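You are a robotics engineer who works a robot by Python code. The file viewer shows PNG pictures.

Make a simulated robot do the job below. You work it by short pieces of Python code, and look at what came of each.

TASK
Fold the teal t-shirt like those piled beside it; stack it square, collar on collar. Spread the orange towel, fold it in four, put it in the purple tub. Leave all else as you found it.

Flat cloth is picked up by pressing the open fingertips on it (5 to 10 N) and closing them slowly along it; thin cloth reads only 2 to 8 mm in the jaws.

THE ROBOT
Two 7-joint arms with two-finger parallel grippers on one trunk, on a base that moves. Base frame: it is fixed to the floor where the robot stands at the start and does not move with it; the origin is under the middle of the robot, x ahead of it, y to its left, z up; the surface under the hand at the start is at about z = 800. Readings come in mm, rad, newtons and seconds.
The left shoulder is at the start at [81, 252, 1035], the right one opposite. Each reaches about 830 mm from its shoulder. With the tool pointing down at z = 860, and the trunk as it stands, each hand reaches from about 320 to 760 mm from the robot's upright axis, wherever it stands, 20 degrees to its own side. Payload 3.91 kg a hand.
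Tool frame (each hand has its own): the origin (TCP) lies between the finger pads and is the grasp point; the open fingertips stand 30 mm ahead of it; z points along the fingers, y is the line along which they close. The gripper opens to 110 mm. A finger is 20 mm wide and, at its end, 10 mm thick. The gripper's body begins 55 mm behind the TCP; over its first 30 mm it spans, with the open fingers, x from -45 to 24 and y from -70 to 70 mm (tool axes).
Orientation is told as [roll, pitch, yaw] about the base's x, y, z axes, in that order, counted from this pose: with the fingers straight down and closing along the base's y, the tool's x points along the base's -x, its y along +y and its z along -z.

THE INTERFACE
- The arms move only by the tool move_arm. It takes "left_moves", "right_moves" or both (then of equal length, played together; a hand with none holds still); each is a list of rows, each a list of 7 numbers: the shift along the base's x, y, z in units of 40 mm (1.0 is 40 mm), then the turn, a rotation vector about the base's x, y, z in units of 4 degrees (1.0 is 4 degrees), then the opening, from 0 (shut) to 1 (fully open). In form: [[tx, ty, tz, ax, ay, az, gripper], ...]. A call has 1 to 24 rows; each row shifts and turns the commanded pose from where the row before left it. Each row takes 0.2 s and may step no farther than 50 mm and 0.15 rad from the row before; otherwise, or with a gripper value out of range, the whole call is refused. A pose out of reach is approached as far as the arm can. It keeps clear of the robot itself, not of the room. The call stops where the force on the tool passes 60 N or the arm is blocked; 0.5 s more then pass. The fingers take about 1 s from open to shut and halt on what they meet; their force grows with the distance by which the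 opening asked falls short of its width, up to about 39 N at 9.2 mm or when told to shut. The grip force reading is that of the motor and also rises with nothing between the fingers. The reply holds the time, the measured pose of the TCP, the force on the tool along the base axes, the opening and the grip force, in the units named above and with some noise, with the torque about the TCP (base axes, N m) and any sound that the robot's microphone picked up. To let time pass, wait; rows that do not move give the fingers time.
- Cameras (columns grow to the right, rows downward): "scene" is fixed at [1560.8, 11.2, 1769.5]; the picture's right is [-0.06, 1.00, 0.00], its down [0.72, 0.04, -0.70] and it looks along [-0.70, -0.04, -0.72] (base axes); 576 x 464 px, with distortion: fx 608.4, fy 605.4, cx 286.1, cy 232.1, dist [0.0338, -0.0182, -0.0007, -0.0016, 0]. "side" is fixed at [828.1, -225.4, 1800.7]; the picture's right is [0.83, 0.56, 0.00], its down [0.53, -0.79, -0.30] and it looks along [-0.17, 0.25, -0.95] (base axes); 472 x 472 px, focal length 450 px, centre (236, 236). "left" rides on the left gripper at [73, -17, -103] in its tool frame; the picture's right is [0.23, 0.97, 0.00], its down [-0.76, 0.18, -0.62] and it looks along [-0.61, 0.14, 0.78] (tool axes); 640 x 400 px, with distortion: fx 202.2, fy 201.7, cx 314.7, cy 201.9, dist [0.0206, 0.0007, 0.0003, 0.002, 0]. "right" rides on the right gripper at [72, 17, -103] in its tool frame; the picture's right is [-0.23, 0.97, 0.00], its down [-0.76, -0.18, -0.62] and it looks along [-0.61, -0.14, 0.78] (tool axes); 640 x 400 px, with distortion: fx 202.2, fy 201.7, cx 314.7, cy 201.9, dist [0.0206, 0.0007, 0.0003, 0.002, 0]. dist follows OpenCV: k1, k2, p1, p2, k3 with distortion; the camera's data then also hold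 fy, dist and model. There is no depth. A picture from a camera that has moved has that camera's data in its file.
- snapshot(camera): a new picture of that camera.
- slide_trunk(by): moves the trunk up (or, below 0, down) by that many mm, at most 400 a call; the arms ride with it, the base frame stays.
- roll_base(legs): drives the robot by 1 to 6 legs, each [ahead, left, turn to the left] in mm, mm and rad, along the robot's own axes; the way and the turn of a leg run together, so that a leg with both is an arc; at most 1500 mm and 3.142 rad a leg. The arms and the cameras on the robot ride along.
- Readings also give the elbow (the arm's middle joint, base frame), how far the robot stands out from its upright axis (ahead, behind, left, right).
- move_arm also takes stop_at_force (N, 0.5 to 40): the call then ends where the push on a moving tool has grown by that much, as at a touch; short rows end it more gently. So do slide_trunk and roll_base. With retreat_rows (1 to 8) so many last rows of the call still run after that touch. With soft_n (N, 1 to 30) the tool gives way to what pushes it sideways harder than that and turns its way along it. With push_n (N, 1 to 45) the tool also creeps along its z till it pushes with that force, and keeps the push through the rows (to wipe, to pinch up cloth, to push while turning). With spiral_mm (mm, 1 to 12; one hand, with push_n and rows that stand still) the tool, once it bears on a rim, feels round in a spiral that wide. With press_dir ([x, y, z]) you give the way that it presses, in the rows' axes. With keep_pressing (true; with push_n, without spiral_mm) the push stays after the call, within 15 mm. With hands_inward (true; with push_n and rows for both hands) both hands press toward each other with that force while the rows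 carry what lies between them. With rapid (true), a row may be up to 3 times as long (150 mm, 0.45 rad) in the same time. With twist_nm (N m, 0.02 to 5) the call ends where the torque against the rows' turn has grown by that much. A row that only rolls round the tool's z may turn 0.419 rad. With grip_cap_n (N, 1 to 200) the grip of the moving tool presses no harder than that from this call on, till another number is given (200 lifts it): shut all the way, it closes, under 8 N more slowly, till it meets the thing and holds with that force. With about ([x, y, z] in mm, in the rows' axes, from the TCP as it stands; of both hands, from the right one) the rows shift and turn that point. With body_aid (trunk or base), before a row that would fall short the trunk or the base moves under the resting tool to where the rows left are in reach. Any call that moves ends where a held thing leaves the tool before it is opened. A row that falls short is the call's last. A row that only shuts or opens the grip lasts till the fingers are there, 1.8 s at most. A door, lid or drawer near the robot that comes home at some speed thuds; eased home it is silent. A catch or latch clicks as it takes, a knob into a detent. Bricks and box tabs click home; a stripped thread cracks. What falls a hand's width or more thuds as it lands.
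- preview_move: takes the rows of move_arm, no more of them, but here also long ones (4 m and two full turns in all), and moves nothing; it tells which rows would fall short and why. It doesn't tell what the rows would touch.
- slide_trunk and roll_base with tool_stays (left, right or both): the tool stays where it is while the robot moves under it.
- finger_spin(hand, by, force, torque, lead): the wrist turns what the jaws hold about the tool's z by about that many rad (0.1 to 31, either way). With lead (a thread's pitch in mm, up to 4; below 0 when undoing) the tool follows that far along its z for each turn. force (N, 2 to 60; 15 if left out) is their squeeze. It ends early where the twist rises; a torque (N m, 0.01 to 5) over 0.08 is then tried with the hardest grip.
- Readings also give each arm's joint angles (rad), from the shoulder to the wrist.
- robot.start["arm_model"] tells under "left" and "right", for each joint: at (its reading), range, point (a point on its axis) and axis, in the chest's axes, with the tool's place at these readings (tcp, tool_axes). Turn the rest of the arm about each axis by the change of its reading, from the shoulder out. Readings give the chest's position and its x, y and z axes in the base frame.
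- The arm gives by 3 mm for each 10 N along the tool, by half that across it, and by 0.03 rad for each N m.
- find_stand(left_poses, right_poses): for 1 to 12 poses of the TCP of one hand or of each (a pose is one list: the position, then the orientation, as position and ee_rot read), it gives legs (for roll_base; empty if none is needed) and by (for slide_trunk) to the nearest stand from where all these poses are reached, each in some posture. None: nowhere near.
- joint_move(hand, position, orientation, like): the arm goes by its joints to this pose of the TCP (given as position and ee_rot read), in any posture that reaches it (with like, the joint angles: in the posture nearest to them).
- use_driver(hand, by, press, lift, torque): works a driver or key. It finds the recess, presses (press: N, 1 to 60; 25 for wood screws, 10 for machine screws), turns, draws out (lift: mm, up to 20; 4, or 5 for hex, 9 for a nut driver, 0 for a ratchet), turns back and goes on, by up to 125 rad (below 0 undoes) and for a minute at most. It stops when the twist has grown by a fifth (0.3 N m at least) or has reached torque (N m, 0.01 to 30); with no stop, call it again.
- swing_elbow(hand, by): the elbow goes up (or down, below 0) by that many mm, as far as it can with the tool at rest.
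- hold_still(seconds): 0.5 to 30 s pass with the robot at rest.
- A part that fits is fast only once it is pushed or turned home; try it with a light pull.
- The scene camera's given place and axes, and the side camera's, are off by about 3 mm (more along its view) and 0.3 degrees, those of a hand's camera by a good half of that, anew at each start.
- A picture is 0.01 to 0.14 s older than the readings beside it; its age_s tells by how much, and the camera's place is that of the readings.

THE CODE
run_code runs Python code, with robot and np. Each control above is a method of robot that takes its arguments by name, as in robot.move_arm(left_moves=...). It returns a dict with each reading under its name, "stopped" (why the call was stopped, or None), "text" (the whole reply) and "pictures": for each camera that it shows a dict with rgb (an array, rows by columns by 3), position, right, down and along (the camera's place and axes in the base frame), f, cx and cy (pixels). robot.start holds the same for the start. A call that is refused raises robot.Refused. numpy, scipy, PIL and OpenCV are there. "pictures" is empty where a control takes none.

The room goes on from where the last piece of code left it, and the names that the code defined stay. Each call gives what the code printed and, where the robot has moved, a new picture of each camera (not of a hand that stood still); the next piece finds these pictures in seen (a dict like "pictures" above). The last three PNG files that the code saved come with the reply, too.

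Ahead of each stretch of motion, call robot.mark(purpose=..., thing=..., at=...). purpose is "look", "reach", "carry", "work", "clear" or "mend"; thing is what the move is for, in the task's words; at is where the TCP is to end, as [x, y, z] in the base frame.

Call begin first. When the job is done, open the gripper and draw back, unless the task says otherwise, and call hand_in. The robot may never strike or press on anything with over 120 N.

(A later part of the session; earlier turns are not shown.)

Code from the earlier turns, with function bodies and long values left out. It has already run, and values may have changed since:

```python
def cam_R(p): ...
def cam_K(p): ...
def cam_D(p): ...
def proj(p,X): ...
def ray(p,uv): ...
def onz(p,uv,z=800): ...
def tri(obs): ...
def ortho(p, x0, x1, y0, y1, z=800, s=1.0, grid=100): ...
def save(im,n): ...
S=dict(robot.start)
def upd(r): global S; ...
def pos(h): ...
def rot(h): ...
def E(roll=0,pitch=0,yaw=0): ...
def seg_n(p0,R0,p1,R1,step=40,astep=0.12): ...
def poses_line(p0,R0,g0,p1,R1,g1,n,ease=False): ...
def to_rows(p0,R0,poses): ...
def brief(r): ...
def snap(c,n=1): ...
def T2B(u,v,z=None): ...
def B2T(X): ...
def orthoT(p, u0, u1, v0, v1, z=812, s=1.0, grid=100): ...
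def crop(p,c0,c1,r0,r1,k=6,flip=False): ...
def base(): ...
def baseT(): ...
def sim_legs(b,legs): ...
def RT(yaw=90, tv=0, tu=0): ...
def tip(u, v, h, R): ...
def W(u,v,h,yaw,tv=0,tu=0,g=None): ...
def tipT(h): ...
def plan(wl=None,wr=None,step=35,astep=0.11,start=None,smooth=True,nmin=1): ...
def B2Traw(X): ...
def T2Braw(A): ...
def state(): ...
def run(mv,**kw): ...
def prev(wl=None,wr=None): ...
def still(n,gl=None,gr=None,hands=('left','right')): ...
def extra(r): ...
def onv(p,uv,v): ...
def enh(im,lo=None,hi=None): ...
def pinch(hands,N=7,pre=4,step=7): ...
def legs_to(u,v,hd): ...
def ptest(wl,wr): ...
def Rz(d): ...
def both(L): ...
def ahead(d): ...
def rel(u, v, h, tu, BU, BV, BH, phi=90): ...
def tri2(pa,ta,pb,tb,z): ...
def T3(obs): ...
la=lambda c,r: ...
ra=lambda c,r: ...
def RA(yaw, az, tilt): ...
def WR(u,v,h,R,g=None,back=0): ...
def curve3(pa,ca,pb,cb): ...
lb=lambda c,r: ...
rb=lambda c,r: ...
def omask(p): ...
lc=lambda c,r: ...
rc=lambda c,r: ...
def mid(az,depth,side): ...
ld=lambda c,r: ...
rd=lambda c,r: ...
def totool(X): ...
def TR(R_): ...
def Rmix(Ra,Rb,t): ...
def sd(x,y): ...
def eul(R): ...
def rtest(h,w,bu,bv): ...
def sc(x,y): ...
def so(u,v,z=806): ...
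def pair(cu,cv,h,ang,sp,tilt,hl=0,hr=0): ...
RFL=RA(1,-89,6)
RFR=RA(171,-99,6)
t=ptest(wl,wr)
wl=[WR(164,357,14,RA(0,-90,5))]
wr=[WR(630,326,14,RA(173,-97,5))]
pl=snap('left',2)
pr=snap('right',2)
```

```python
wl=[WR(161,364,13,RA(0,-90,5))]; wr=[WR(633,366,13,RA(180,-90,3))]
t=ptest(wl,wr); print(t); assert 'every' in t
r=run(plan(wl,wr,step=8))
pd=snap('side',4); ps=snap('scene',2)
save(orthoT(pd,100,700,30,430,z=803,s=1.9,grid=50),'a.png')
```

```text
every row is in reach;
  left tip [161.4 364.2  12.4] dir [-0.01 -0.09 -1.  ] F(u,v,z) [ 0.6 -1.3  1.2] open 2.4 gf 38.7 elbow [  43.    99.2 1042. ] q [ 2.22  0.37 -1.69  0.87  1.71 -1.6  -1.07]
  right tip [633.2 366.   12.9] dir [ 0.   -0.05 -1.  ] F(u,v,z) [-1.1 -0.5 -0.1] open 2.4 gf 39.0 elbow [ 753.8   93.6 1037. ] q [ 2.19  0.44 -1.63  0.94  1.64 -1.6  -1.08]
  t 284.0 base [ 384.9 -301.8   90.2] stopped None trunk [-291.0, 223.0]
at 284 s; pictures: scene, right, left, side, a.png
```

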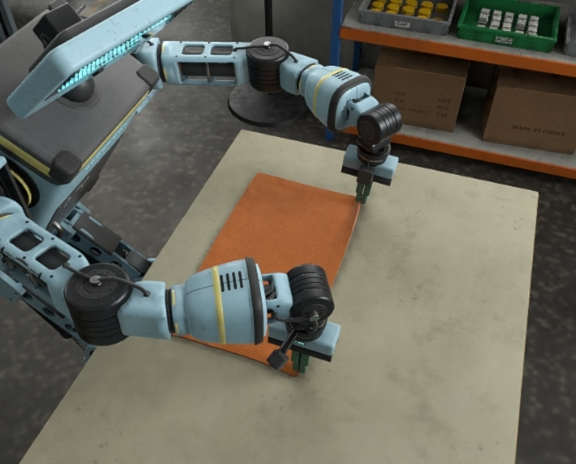

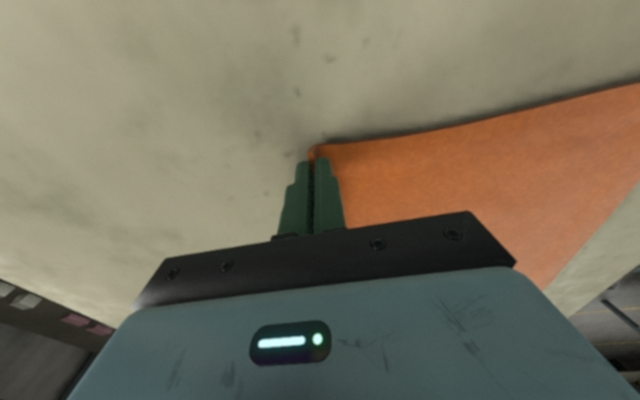

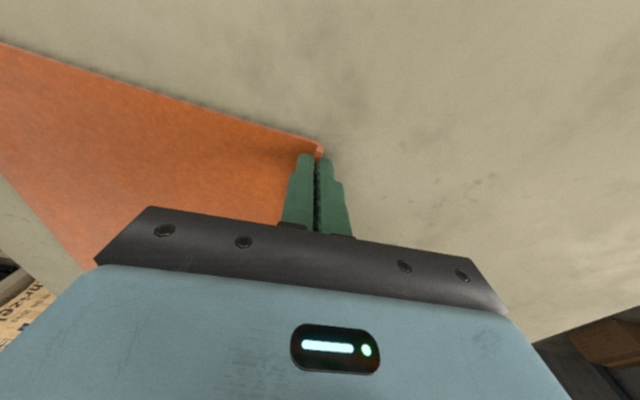

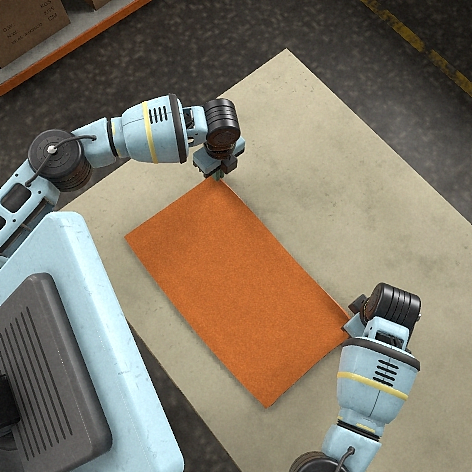

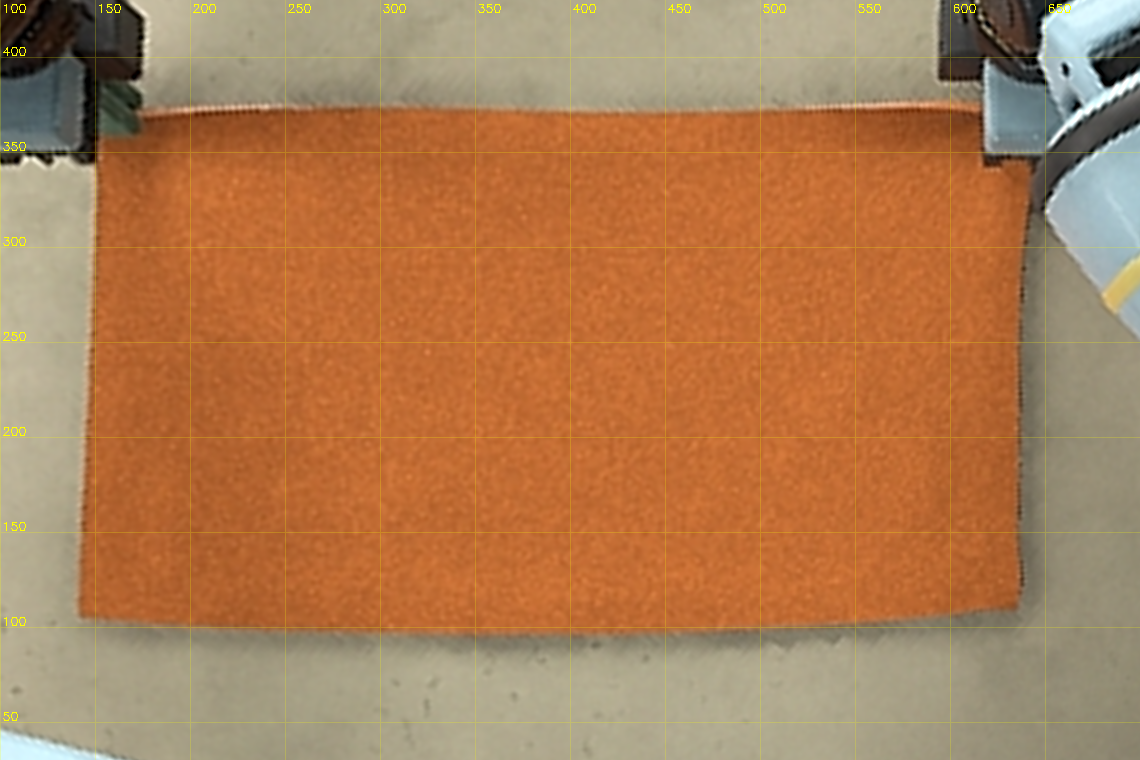

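```python
path=[(338,60,2),(272,94,12),(200,88,20),(145,55,22),(113,17,21)]
wl=[];wr=[]
for v,h,tl in path:
    f=(365-v)/(365-113)
    wl.append(W(161+(150.5-161)*f,v-2*f,h+1,0,tl,0)); wr.append(W(633+(621-633)*f,v+1+2*f,h,180,tl,0))
t=ptest(wl,wr); print(t); assert 'every' in t
robot.mark(purpose='work',thing='orange towel (first fold)',at=[float(x) for x in wr[-1][0]])
r=run(plan(wl,wr,step=20))
pd=snap('side',4); ps=snap('scene',2); pl=snap('left',3); pr=snap('right',3)
save(orthoT(pd,100,700,30,330,z=805,s=1.9,grid=50),'a.png')
save(crop(pl,230,450,80,250,5),'b.png'); save(crop(pr,190,410,80,250,5),'c.png')
```

```text
left : row 5 (row 5: joint 4 at its end (1 is at the shoulder); short by 4.0 mm and 0.0 rad
Traceback (most recent call last):
  File "code116", line 6, in <module>
    t=ptest(wl,wr); print(t); assert 'every' in t
                                     ^^^^^^^^^^^^
AssertionError
at 284 s; pictures: scene, side
```

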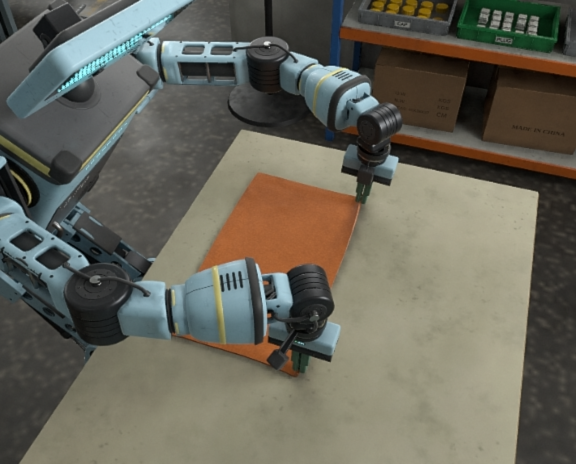

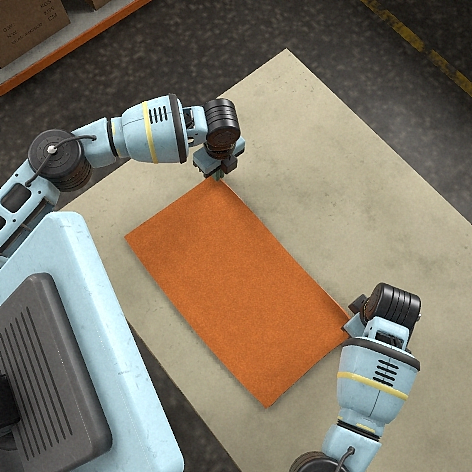

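```python
path=[(338,60,2),(272,94,11),(200,88,18),(145,55,19),(113,19,17)]
wl=[];wr=[]
for v,h,tl in path:
    f=(365-v)/(365-113)
    wl.append(W(161+(150.5-161)*f,v-2*f,h+1,0,tl,0)); wr.append(W(633+(621-633)*f,v+1+2*f,h,180,tl,0))
t=ptest(wl,wr); print(t); assert 'every' in t
robot.mark(purpose='work',thing='orange towel (first fold)',at=[float(x) for x in wr[-1][0]])
r=run(plan(wl,wr,step=20))
pd=snap('side',4); ps=snap('scene',2); pl=snap('left',3); pr=snap('right',3)
save(orthoT(pd,100,700,30,330,z=805,s=1.9,grid=50),'a.png')
save(crop(pl,230,450,80,250,5),'b.png'); save(crop(pr,190,410,80,250,5),'c.png')
```

```text
every row is in reach;
  left tip [150.7 111.3  19.7] dir [ 0.    0.3  -0.95] F(u,v,z) [1.  0.4 0.5] open 2.4 gf 39.4 elbow [-145.1  -41.8 1055. ] q [ 2.35  1.09 -1.77  2.48  1.29 -1.43 -0.15]
  right tip [621.  116.3  18.7] dir [-0.    0.29 -0.96] F(u,v,z) [-0.2  0.6 -0.1] open 2.4 gf 38.7 elbow [ 917.8  -35.2 1045. ] q [ 2.28  1.07 -1.7   2.46  1.29 -1.46 -0.16]
  t 287.8 base [ 384.9 -301.8   90.2] stopped None trunk [-291.0, 223.0]
at 288 s; pictures: scene, right, left, side, a.png, b.png, c.png
```

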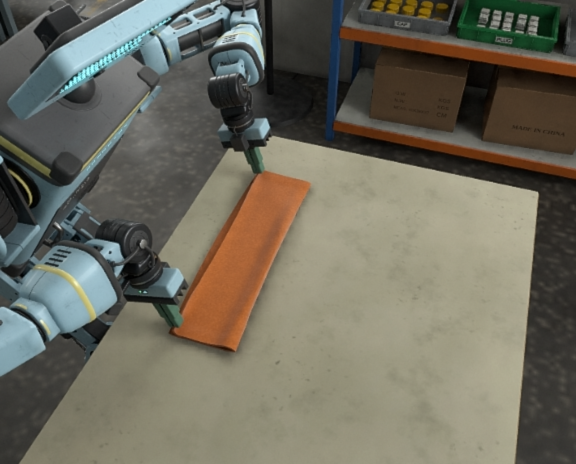

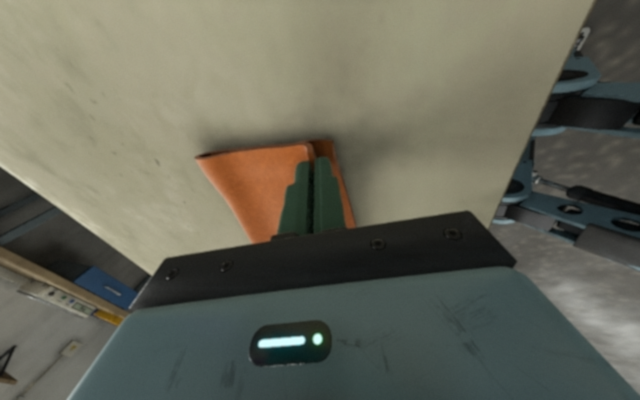

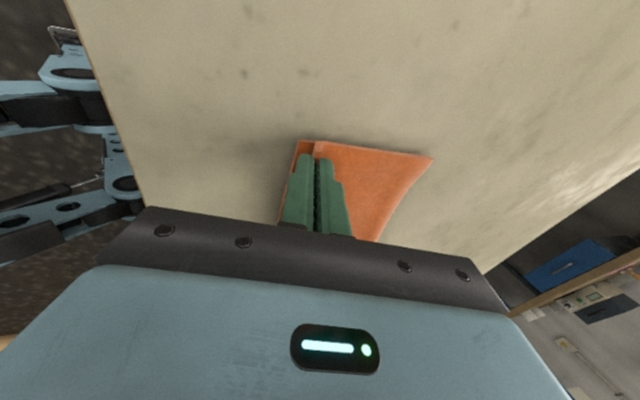

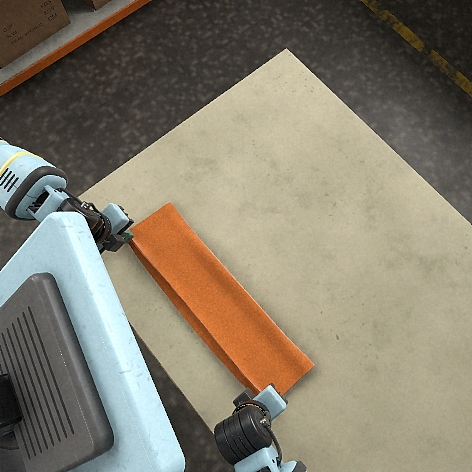

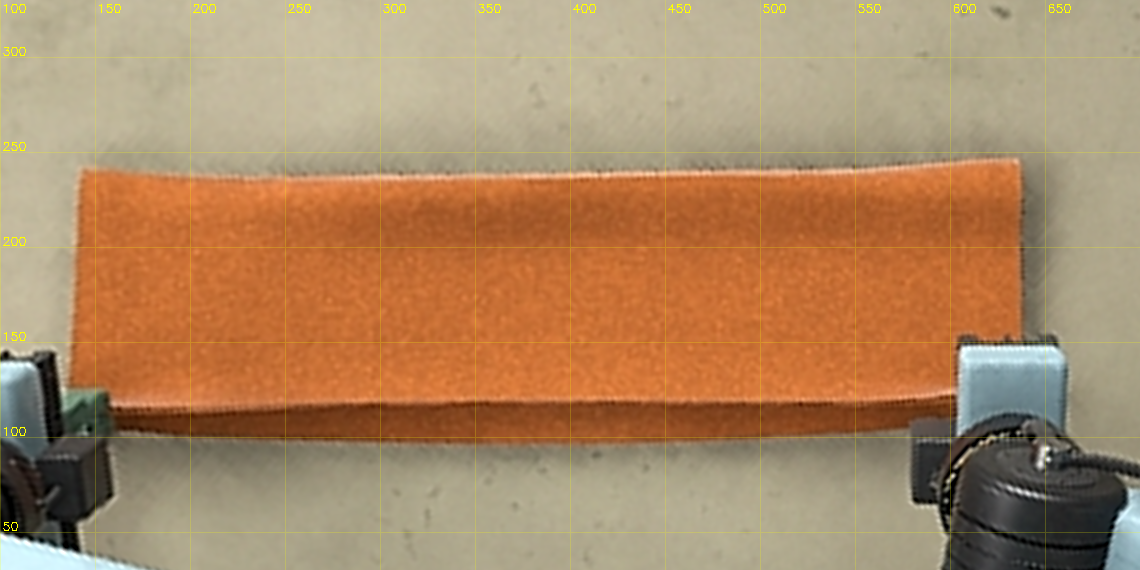

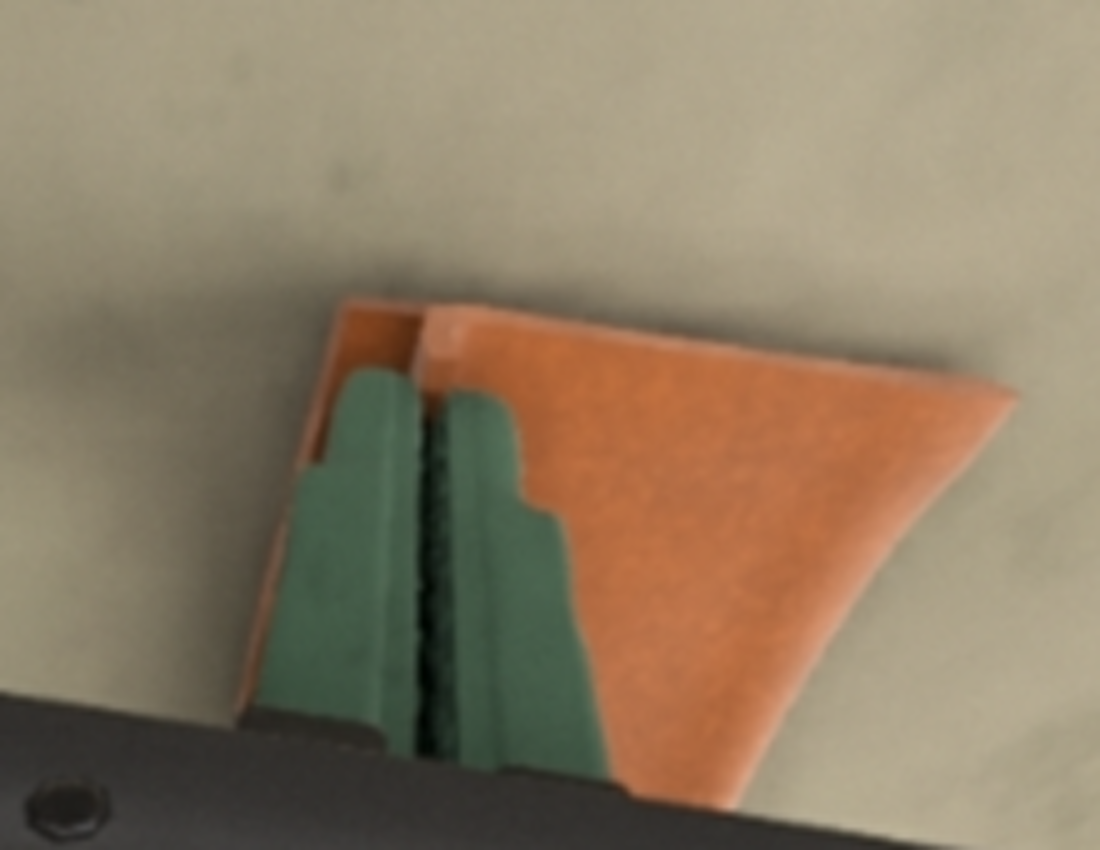

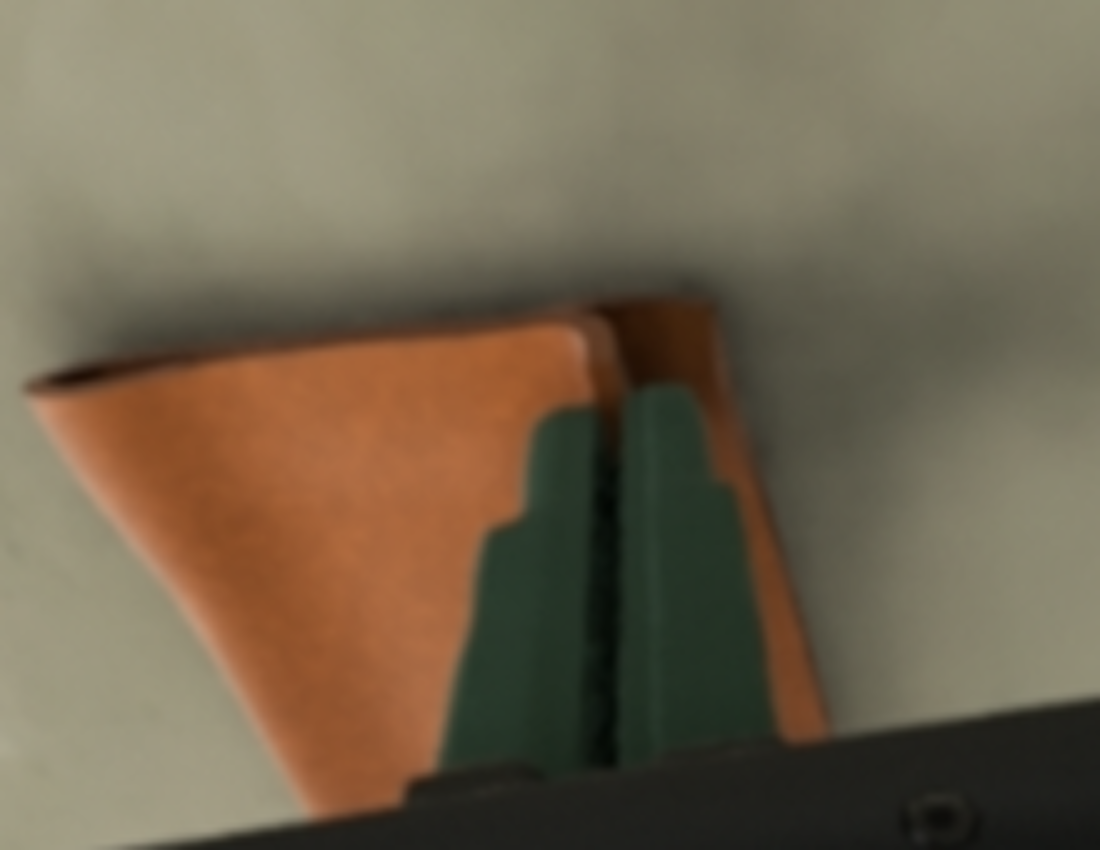

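```python
wl=[W(150.5,104,18,0,15,0)]; wr=[W(621,108,17,180,15,0)]
wl2=[W(150.5,101,26,0,15,0,0.3),W(135,120,85,5,8,4,0.33)]; wr2=[W(621,105,25,180,15,0,0.3),W(650,120,95,175,8,-4,0.33)]
t=ptest(wl+wl2,wr+wr2); print(t); assert 'every' in t
r=run(plan(wl,wr,step=6))
robot.mark(purpose='clear',thing='orange towel (folded once)',at=[float(x) for x in wr2[-1][0]])
r=run(still(3,gl=0.26,gr=0.26))
r=run(plan(wl2,wr2,step=24))
pd=snap('side',4); ps=snap('scene',2); pl=snap('left',3); pr=snap('right',3)
save(orthoT(pd,100,700,30,330,z=805,s=1.9,grid=50),'a.png')
save(orthoT(pl,90,290,60,280,z=805,s=4,grid=20),'b.png'); save(orthoT(pr,490,690,60,280,z=805,s=4,grid=20),'c.png')
```

```text
every row is in reach;
  left tip [150.6 104.4  18.2] dir [ 0.    0.26 -0.97] F(u,v,z) [1.5 1.  0.8] open 2.4 gf 39.1 elbow [-144.1  -41.6 1055.1] q [ 2.35  1.08 -1.76  2.47  1.34 -1.44 -0.17]
  right tip [621.2 108.9  16.8] dir [ 0.01  0.26 -0.97] F(u,v,z) [-0.4  1.9  0.6] open 2.4 gf 39.0 elbow [ 916.   -32.5 1045.9] q [ 2.28  1.06 -1.7   2.46  1.33 -1.48 -0.16]
  t 288.6 base [ 384.9 -301.8   90.2] stopped None trunk [-291.0, 223.0]
  >> left_mean force: [0.33, 0.18, 0.41]
  >> right_mean force: [0.41, 0.64, -0.27]
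  left tip [150.3 104.4  18.2] dir [-0.01  0.25 -0.97] F(u,v,z) [0.1 0.1 0.3] open 28.8 gf 0.0 elbow [-143.7  -39.5 1056. ] q [ 2.35  1.08 -1.76  2.46  1.35 -1.44 -0.16]
  right tip [621.4 108.6  16.5] dir [ 0.01  0.26 -0.97] F(u,v,z) [ 0.4  0.5 -0.5] open 28.8 gf 0.0 elbow [ 916.4  -33.3 1045. ] q [ 2.28  1.06 -1.7   2.46  1.33 -1.48 -0.16]
  t 289.7 base [ 384.9 -301.8   90.2] stopped None trunk [-291.0, 223.0]
  left tip [135.1 119.5  85.3] dir [ 0.07  0.14 -0.99] F(u,v,z) [ 0.2 -0.2  0.1] open 36.8 gf 0.0 elbow [-151.7  -58.4 1082. ] q [ 2.44  1.13 -1.66  2.3   1.67 -1.49 -0.32]
  right tip [649.4 119.6  95.8] dir [-0.07  0.14 -0.99] F(u,v,z) [ 0.4  0.2 -0.5] open 36.8 gf 0.1 elbow [ 931.6  -62.2 1072.9] q [ 2.37  1.15 -1.54  2.28  1.69 -1.56 -0.34]
  t 291.1 base [ 384.8 -301.8   90.2] stopped None trunk [-296.0, 218.0]
at 291 s; pictures: scene, right, left, side, a.png, b.png, c.png
```

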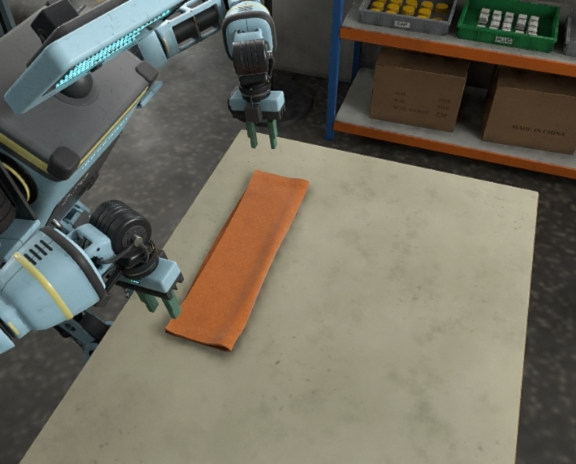

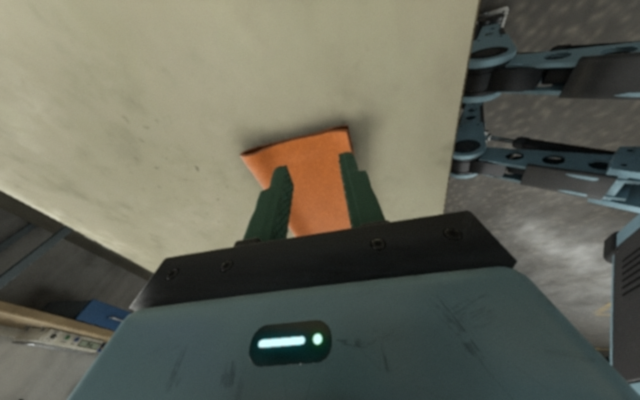

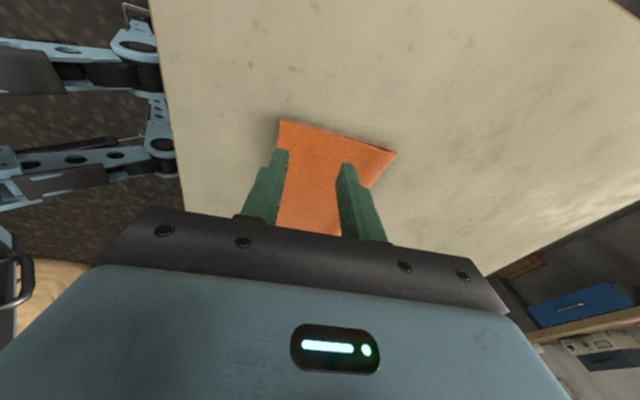

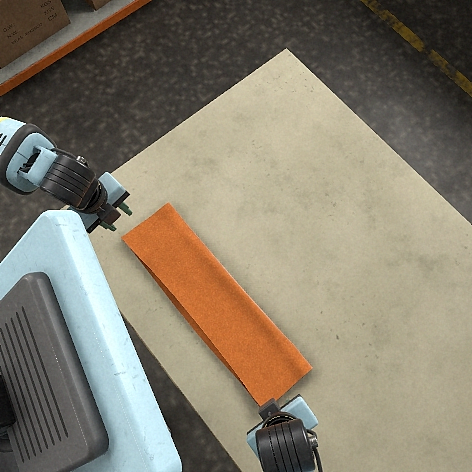

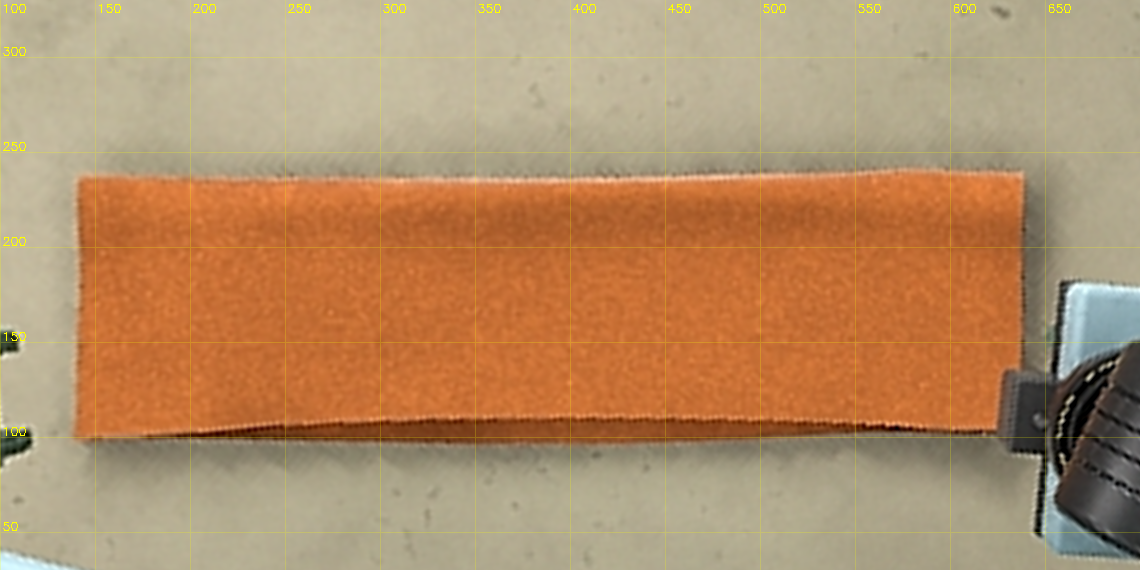

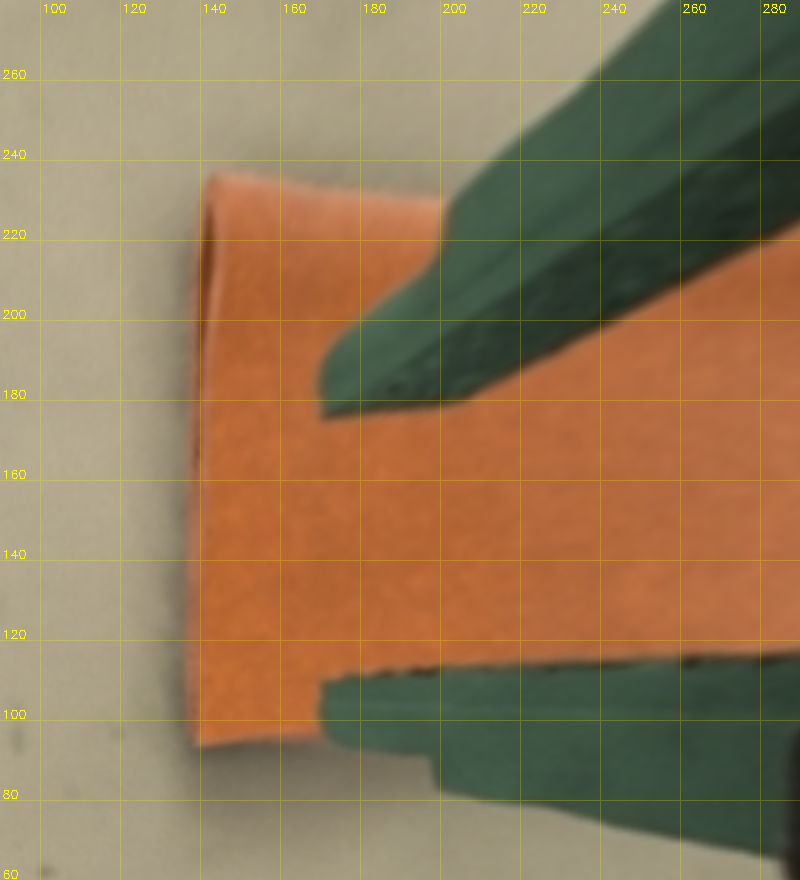

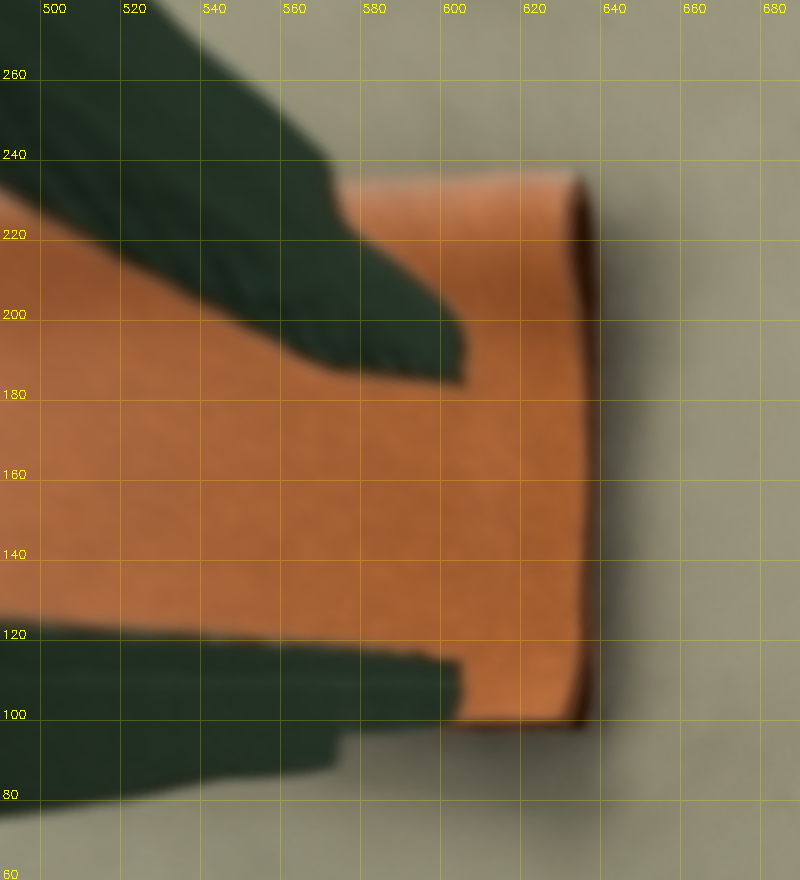

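```python
print(S['stands out'],S['chest position'])
RE=RT(90,0,10)
wl=[W(140,145,85,50,3,8,0.36),WR(154,160,2,RE,0.38,back=55)]
print(ptest(wl+[WR(154,160,2,RE),W(200,160,110,90,5,8),W(275,160,185,90,8,0)],None))
for bu in(580,620,660):
    print(bu,rtest('left',[W(400,160,185,60,8,0),W(510,160,185,90,8,-4),W(590,160,100,90,4,-12),W(625,160,25,90,0,-15)],bu,-302))
```

```text
[470.0, 320.0, 600.0, 610.0] [580.9, -511.0, 1048.8]
every row is in reach;
580 every row is in reach;
620 every row is in reach;
660 every row is in reach;
at 291 s; pictures: scene, side
```

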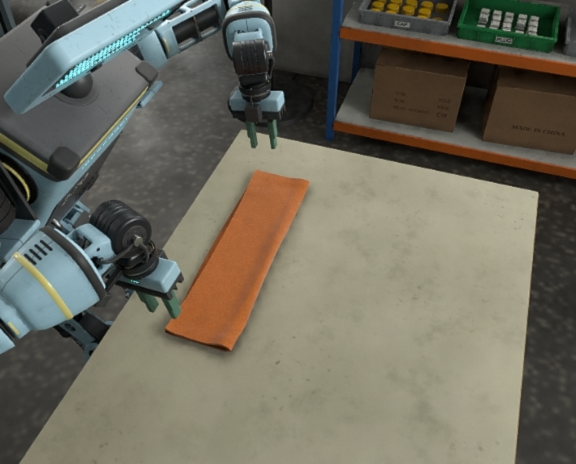

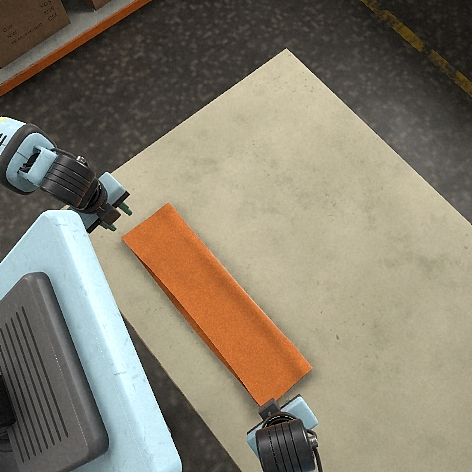

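```python
robot.mark(purpose='reach',thing='orange towel (left end, both layers)',at=[float(x) for x in WR(154,160,2,RE)[0]])
r=run(plan(wl,None,step=30,astep=0.13))
pl=snap('left',3)
save(orthoT(pl,80,260,70,260,z=806,s=5,grid=20),'a.png')
```

```text
left tip [144.5 160.5  55.7] dir [ 0.18  0.   -0.98] F(u,v,z) [-0.3 -0.2 -0.3] open 42.8 gf 0.1 elbow [-136.5  -32.  1072.9] q [ 2.37  1.04 -1.72  2.05  1.78 -1.4   0.99]
  right tip [649.3 119.7  95.6] dir [-0.07  0.14 -0.99] F(u,v,z) [ 0.5  0.  -0.4] open 36.8 gf 0.0 elbow [ 931.3  -61.2 1071.9] q [ 2.37  1.15 -1.54  2.29  1.69 -1.56 -0.34]
  t 294.3 base [ 384.9 -301.8   90.2] stopped None trunk [-296.0, 218.0]
at 294 s; pictures: scene, left, side, a.png
```

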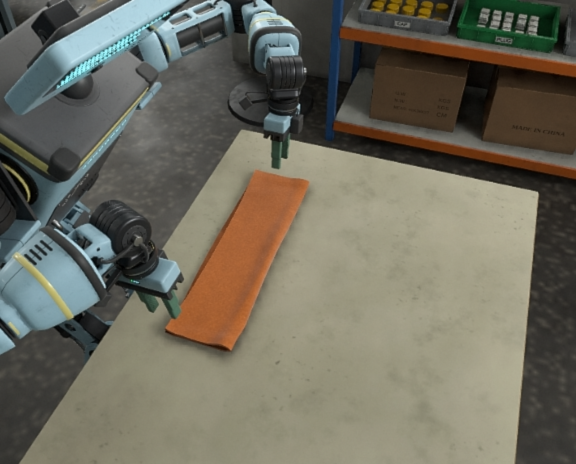

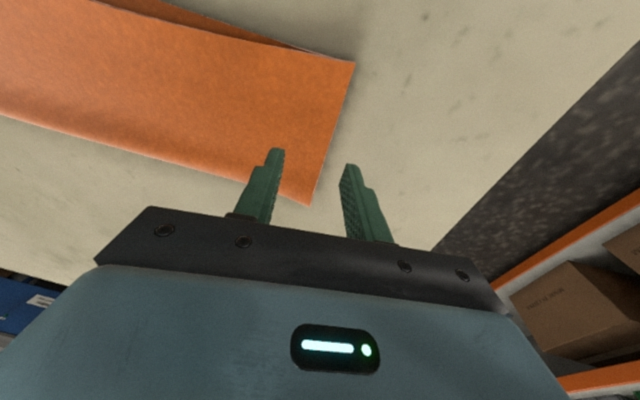

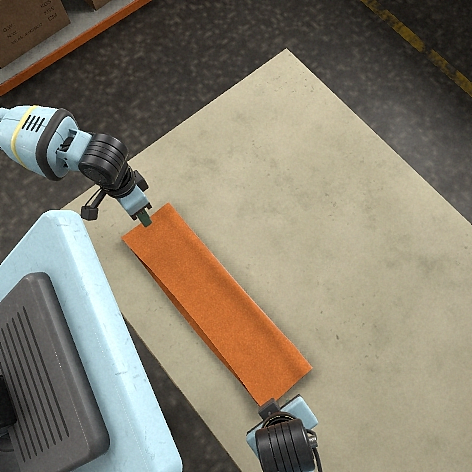

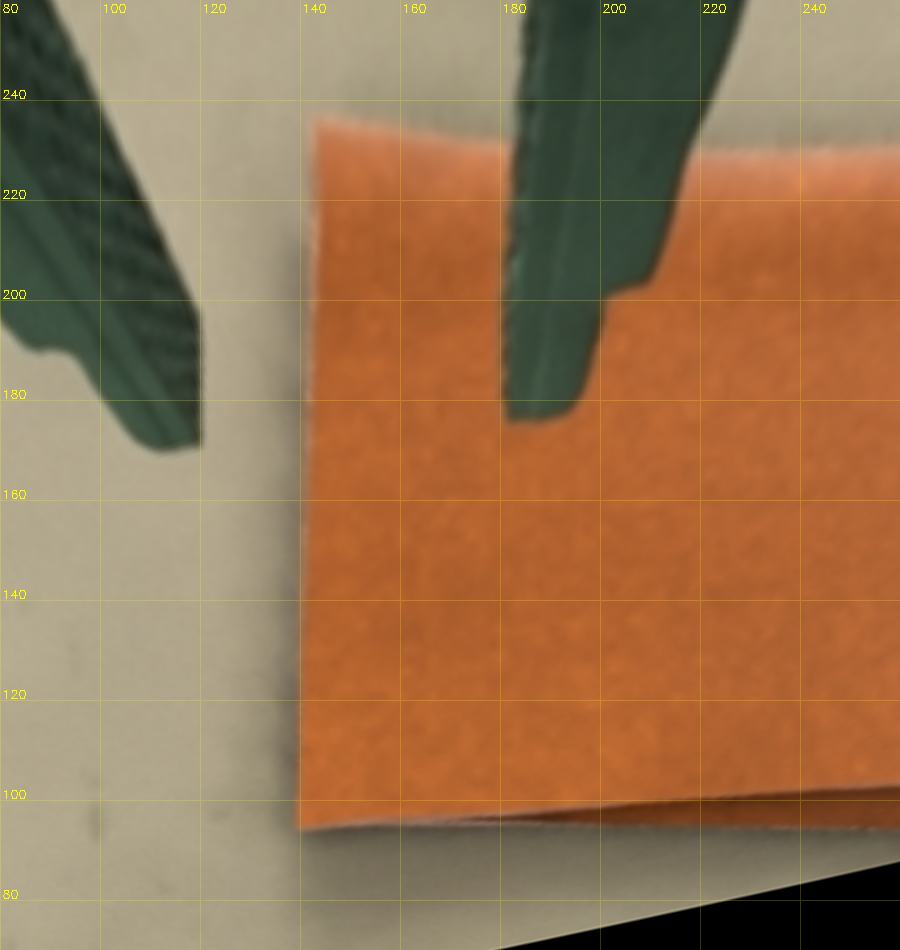

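```python
RE=RT(89,0,7)
wl=[WR(157,161,8,RE,0.38)]
t=ptest(wl,None); assert 'every' in t
r=run(plan(wl,None,step=18))
r=pinch(('left',),N=8,pre=4,step=6)
pl=snap('left',2); ps=snap('scene',3)
save(crop(pl,230,410,60,250,5),'a.png'); save(crop(ps,230,330,140,220,9),'b.png')
```

```text
left tip [157.  160.7   7.1] dir [ 0.12  0.   -0.99] F(u,v,z) [-0.4 -0.   0. ] open 42.8 gf 0.1 elbow [-122.1  -12.5 1063.1] q [ 2.33  0.97 -1.8   2.06  1.67 -1.33  1.04]
  right tip [649.3 119.9  95.7] dir [-0.07  0.14 -0.99] F(u,v,z) [ 0.4 -0.1 -0.7] open 36.8 gf 0.0 elbow [ 931.3  -61.1 1071.1] q [ 2.38  1.15 -1.54  2.28  1.69 -1.56 -0.34]
  t 295.4 base [ 384.9 -301.8   90.2] stopped None trunk [-296.0, 218.0]
  >> left_mean force: [2.52, -1.31, 7.19]
  >> right_mean force: [0.26, -0.12, -0.7]
  left tip [161.1 161.6   3.5] dir [ 0.14  0.   -0.99] F(u,v,z) [ 5.4 -0.8  7.6] open 8.6 gf 31.7 elbow [-122.4  -11.6 1058.9] q [ 2.31  0.97 -1.8   2.05  1.66 -1.32  1.03]
  right tip [650.  119.4  95.5] dir [-0.07  0.14 -0.99] F(u,v,z) [ 0.2 -0.2 -0.8] open 36.8 gf 0.0 elbow [ 931.3  -61.1 1071.1] q [ 2.38  1.15 -1.54  2.28  1.69 -1.56 -0.34]
  t 298.8 base [ 384.9 -301.8   90.2] stopped None trunk [-296.0, 218.0]
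at 299 s; pictures: scene, left, side, a.png, b.png
```

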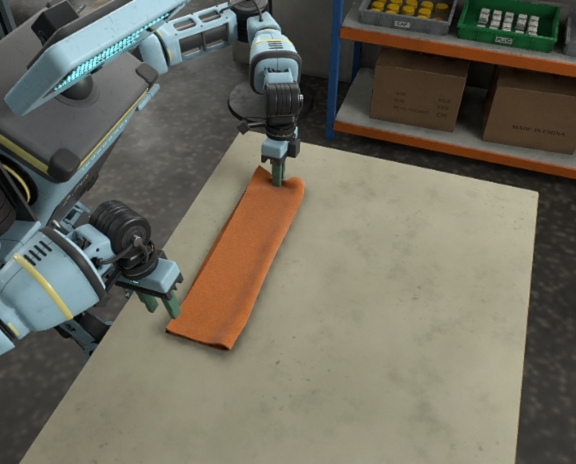

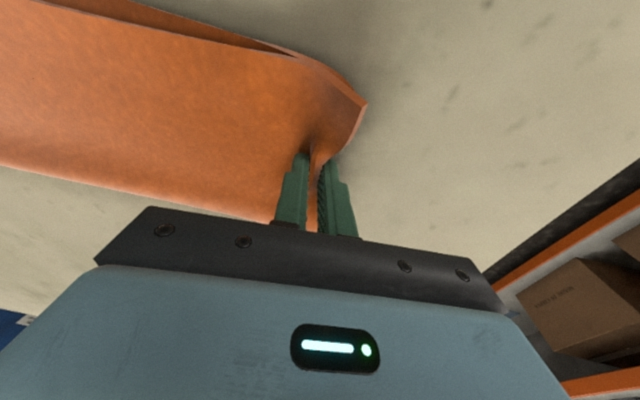

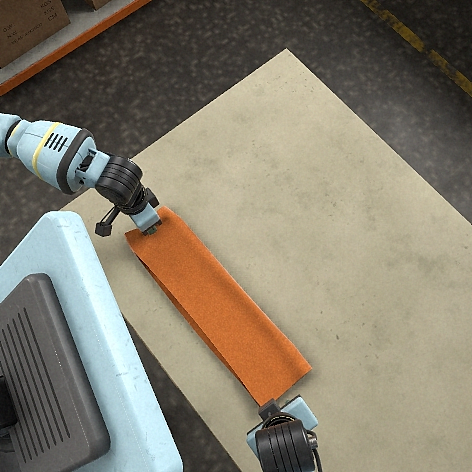

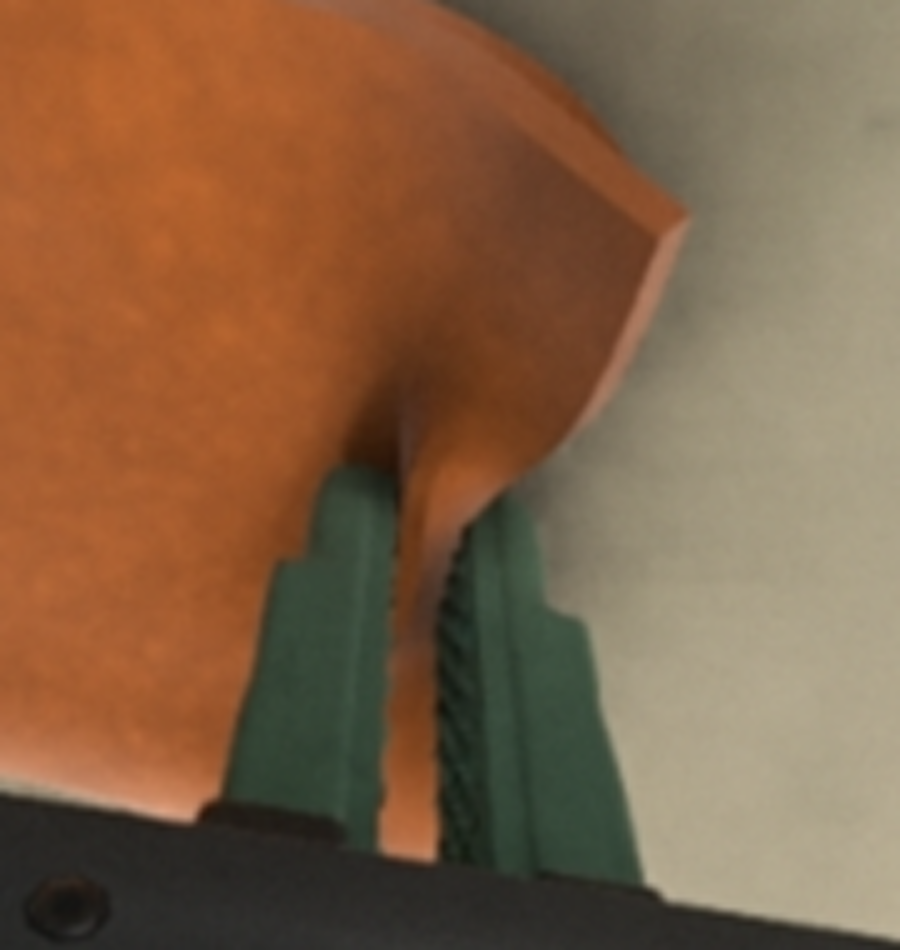

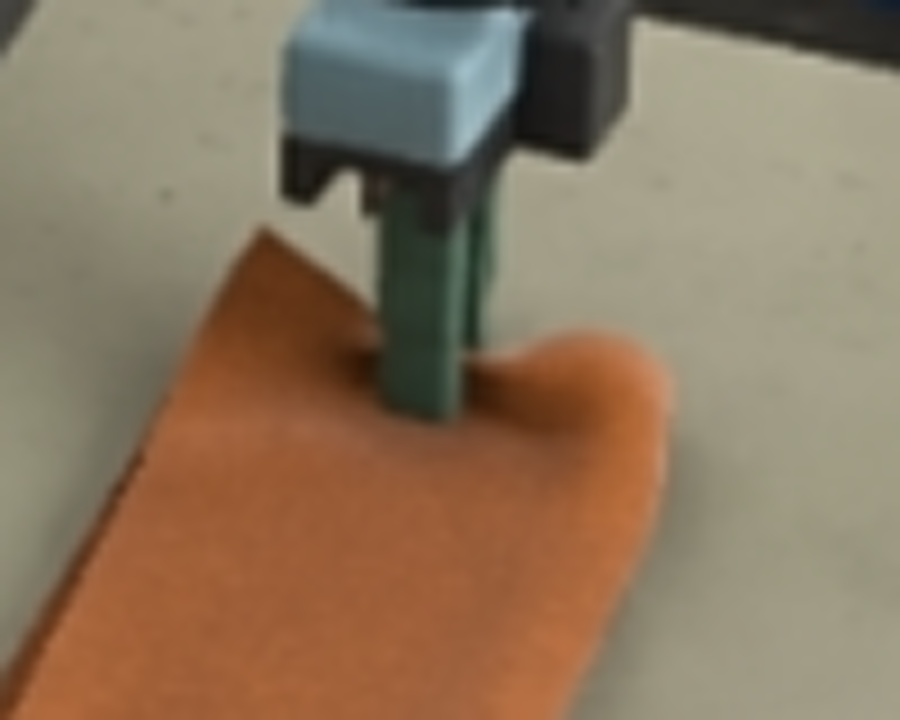

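```python
wl=[W(166,161,30,89,1,7),W(185,161,80,90,3,6)]
t=ptest(wl,None); assert 'every' in t
robot.mark(purpose='work',thing='orange towel (second fold)',at=[float(x) for x in W(622,161,25,90,0,-15)[0]])
r=run(plan(wl,None,step=16))
pl=snap('left',2); ps=snap('scene',3); pd=snap('side',2)
save(crop(pl,150,450,0,250,4),'a.png'); save(crop(ps,220,330,130,250,8),'b.png')
```

```text
left tip [181.8 159.8  75. ] dir [ 0.09  0.04 -0.99] F(u,v,z) [ 0.  -0.1 -0.6] open 8.4 gf 31.1 elbow [-107.8   -1.1 1095.1] q [ 2.45  0.9  -1.73  2.08  1.76 -1.44  1.15]
  right tip [649.9 119.5  94.8] dir [-0.07  0.14 -0.99] F(u,v,z) [ 0.4 -0.1 -0.7] open 36.8 gf 0.0 elbow [ 931.8  -62.3 1070. ] q [ 2.38  1.15 -1.54  2.29  1.69 -1.56 -0.34]
  t 300.5 base [ 384.9 -301.8   90.2] stopped None trunk [-296.0, 219.0]
at 301 s; pictures: scene, left, side, a.png, b.png
```

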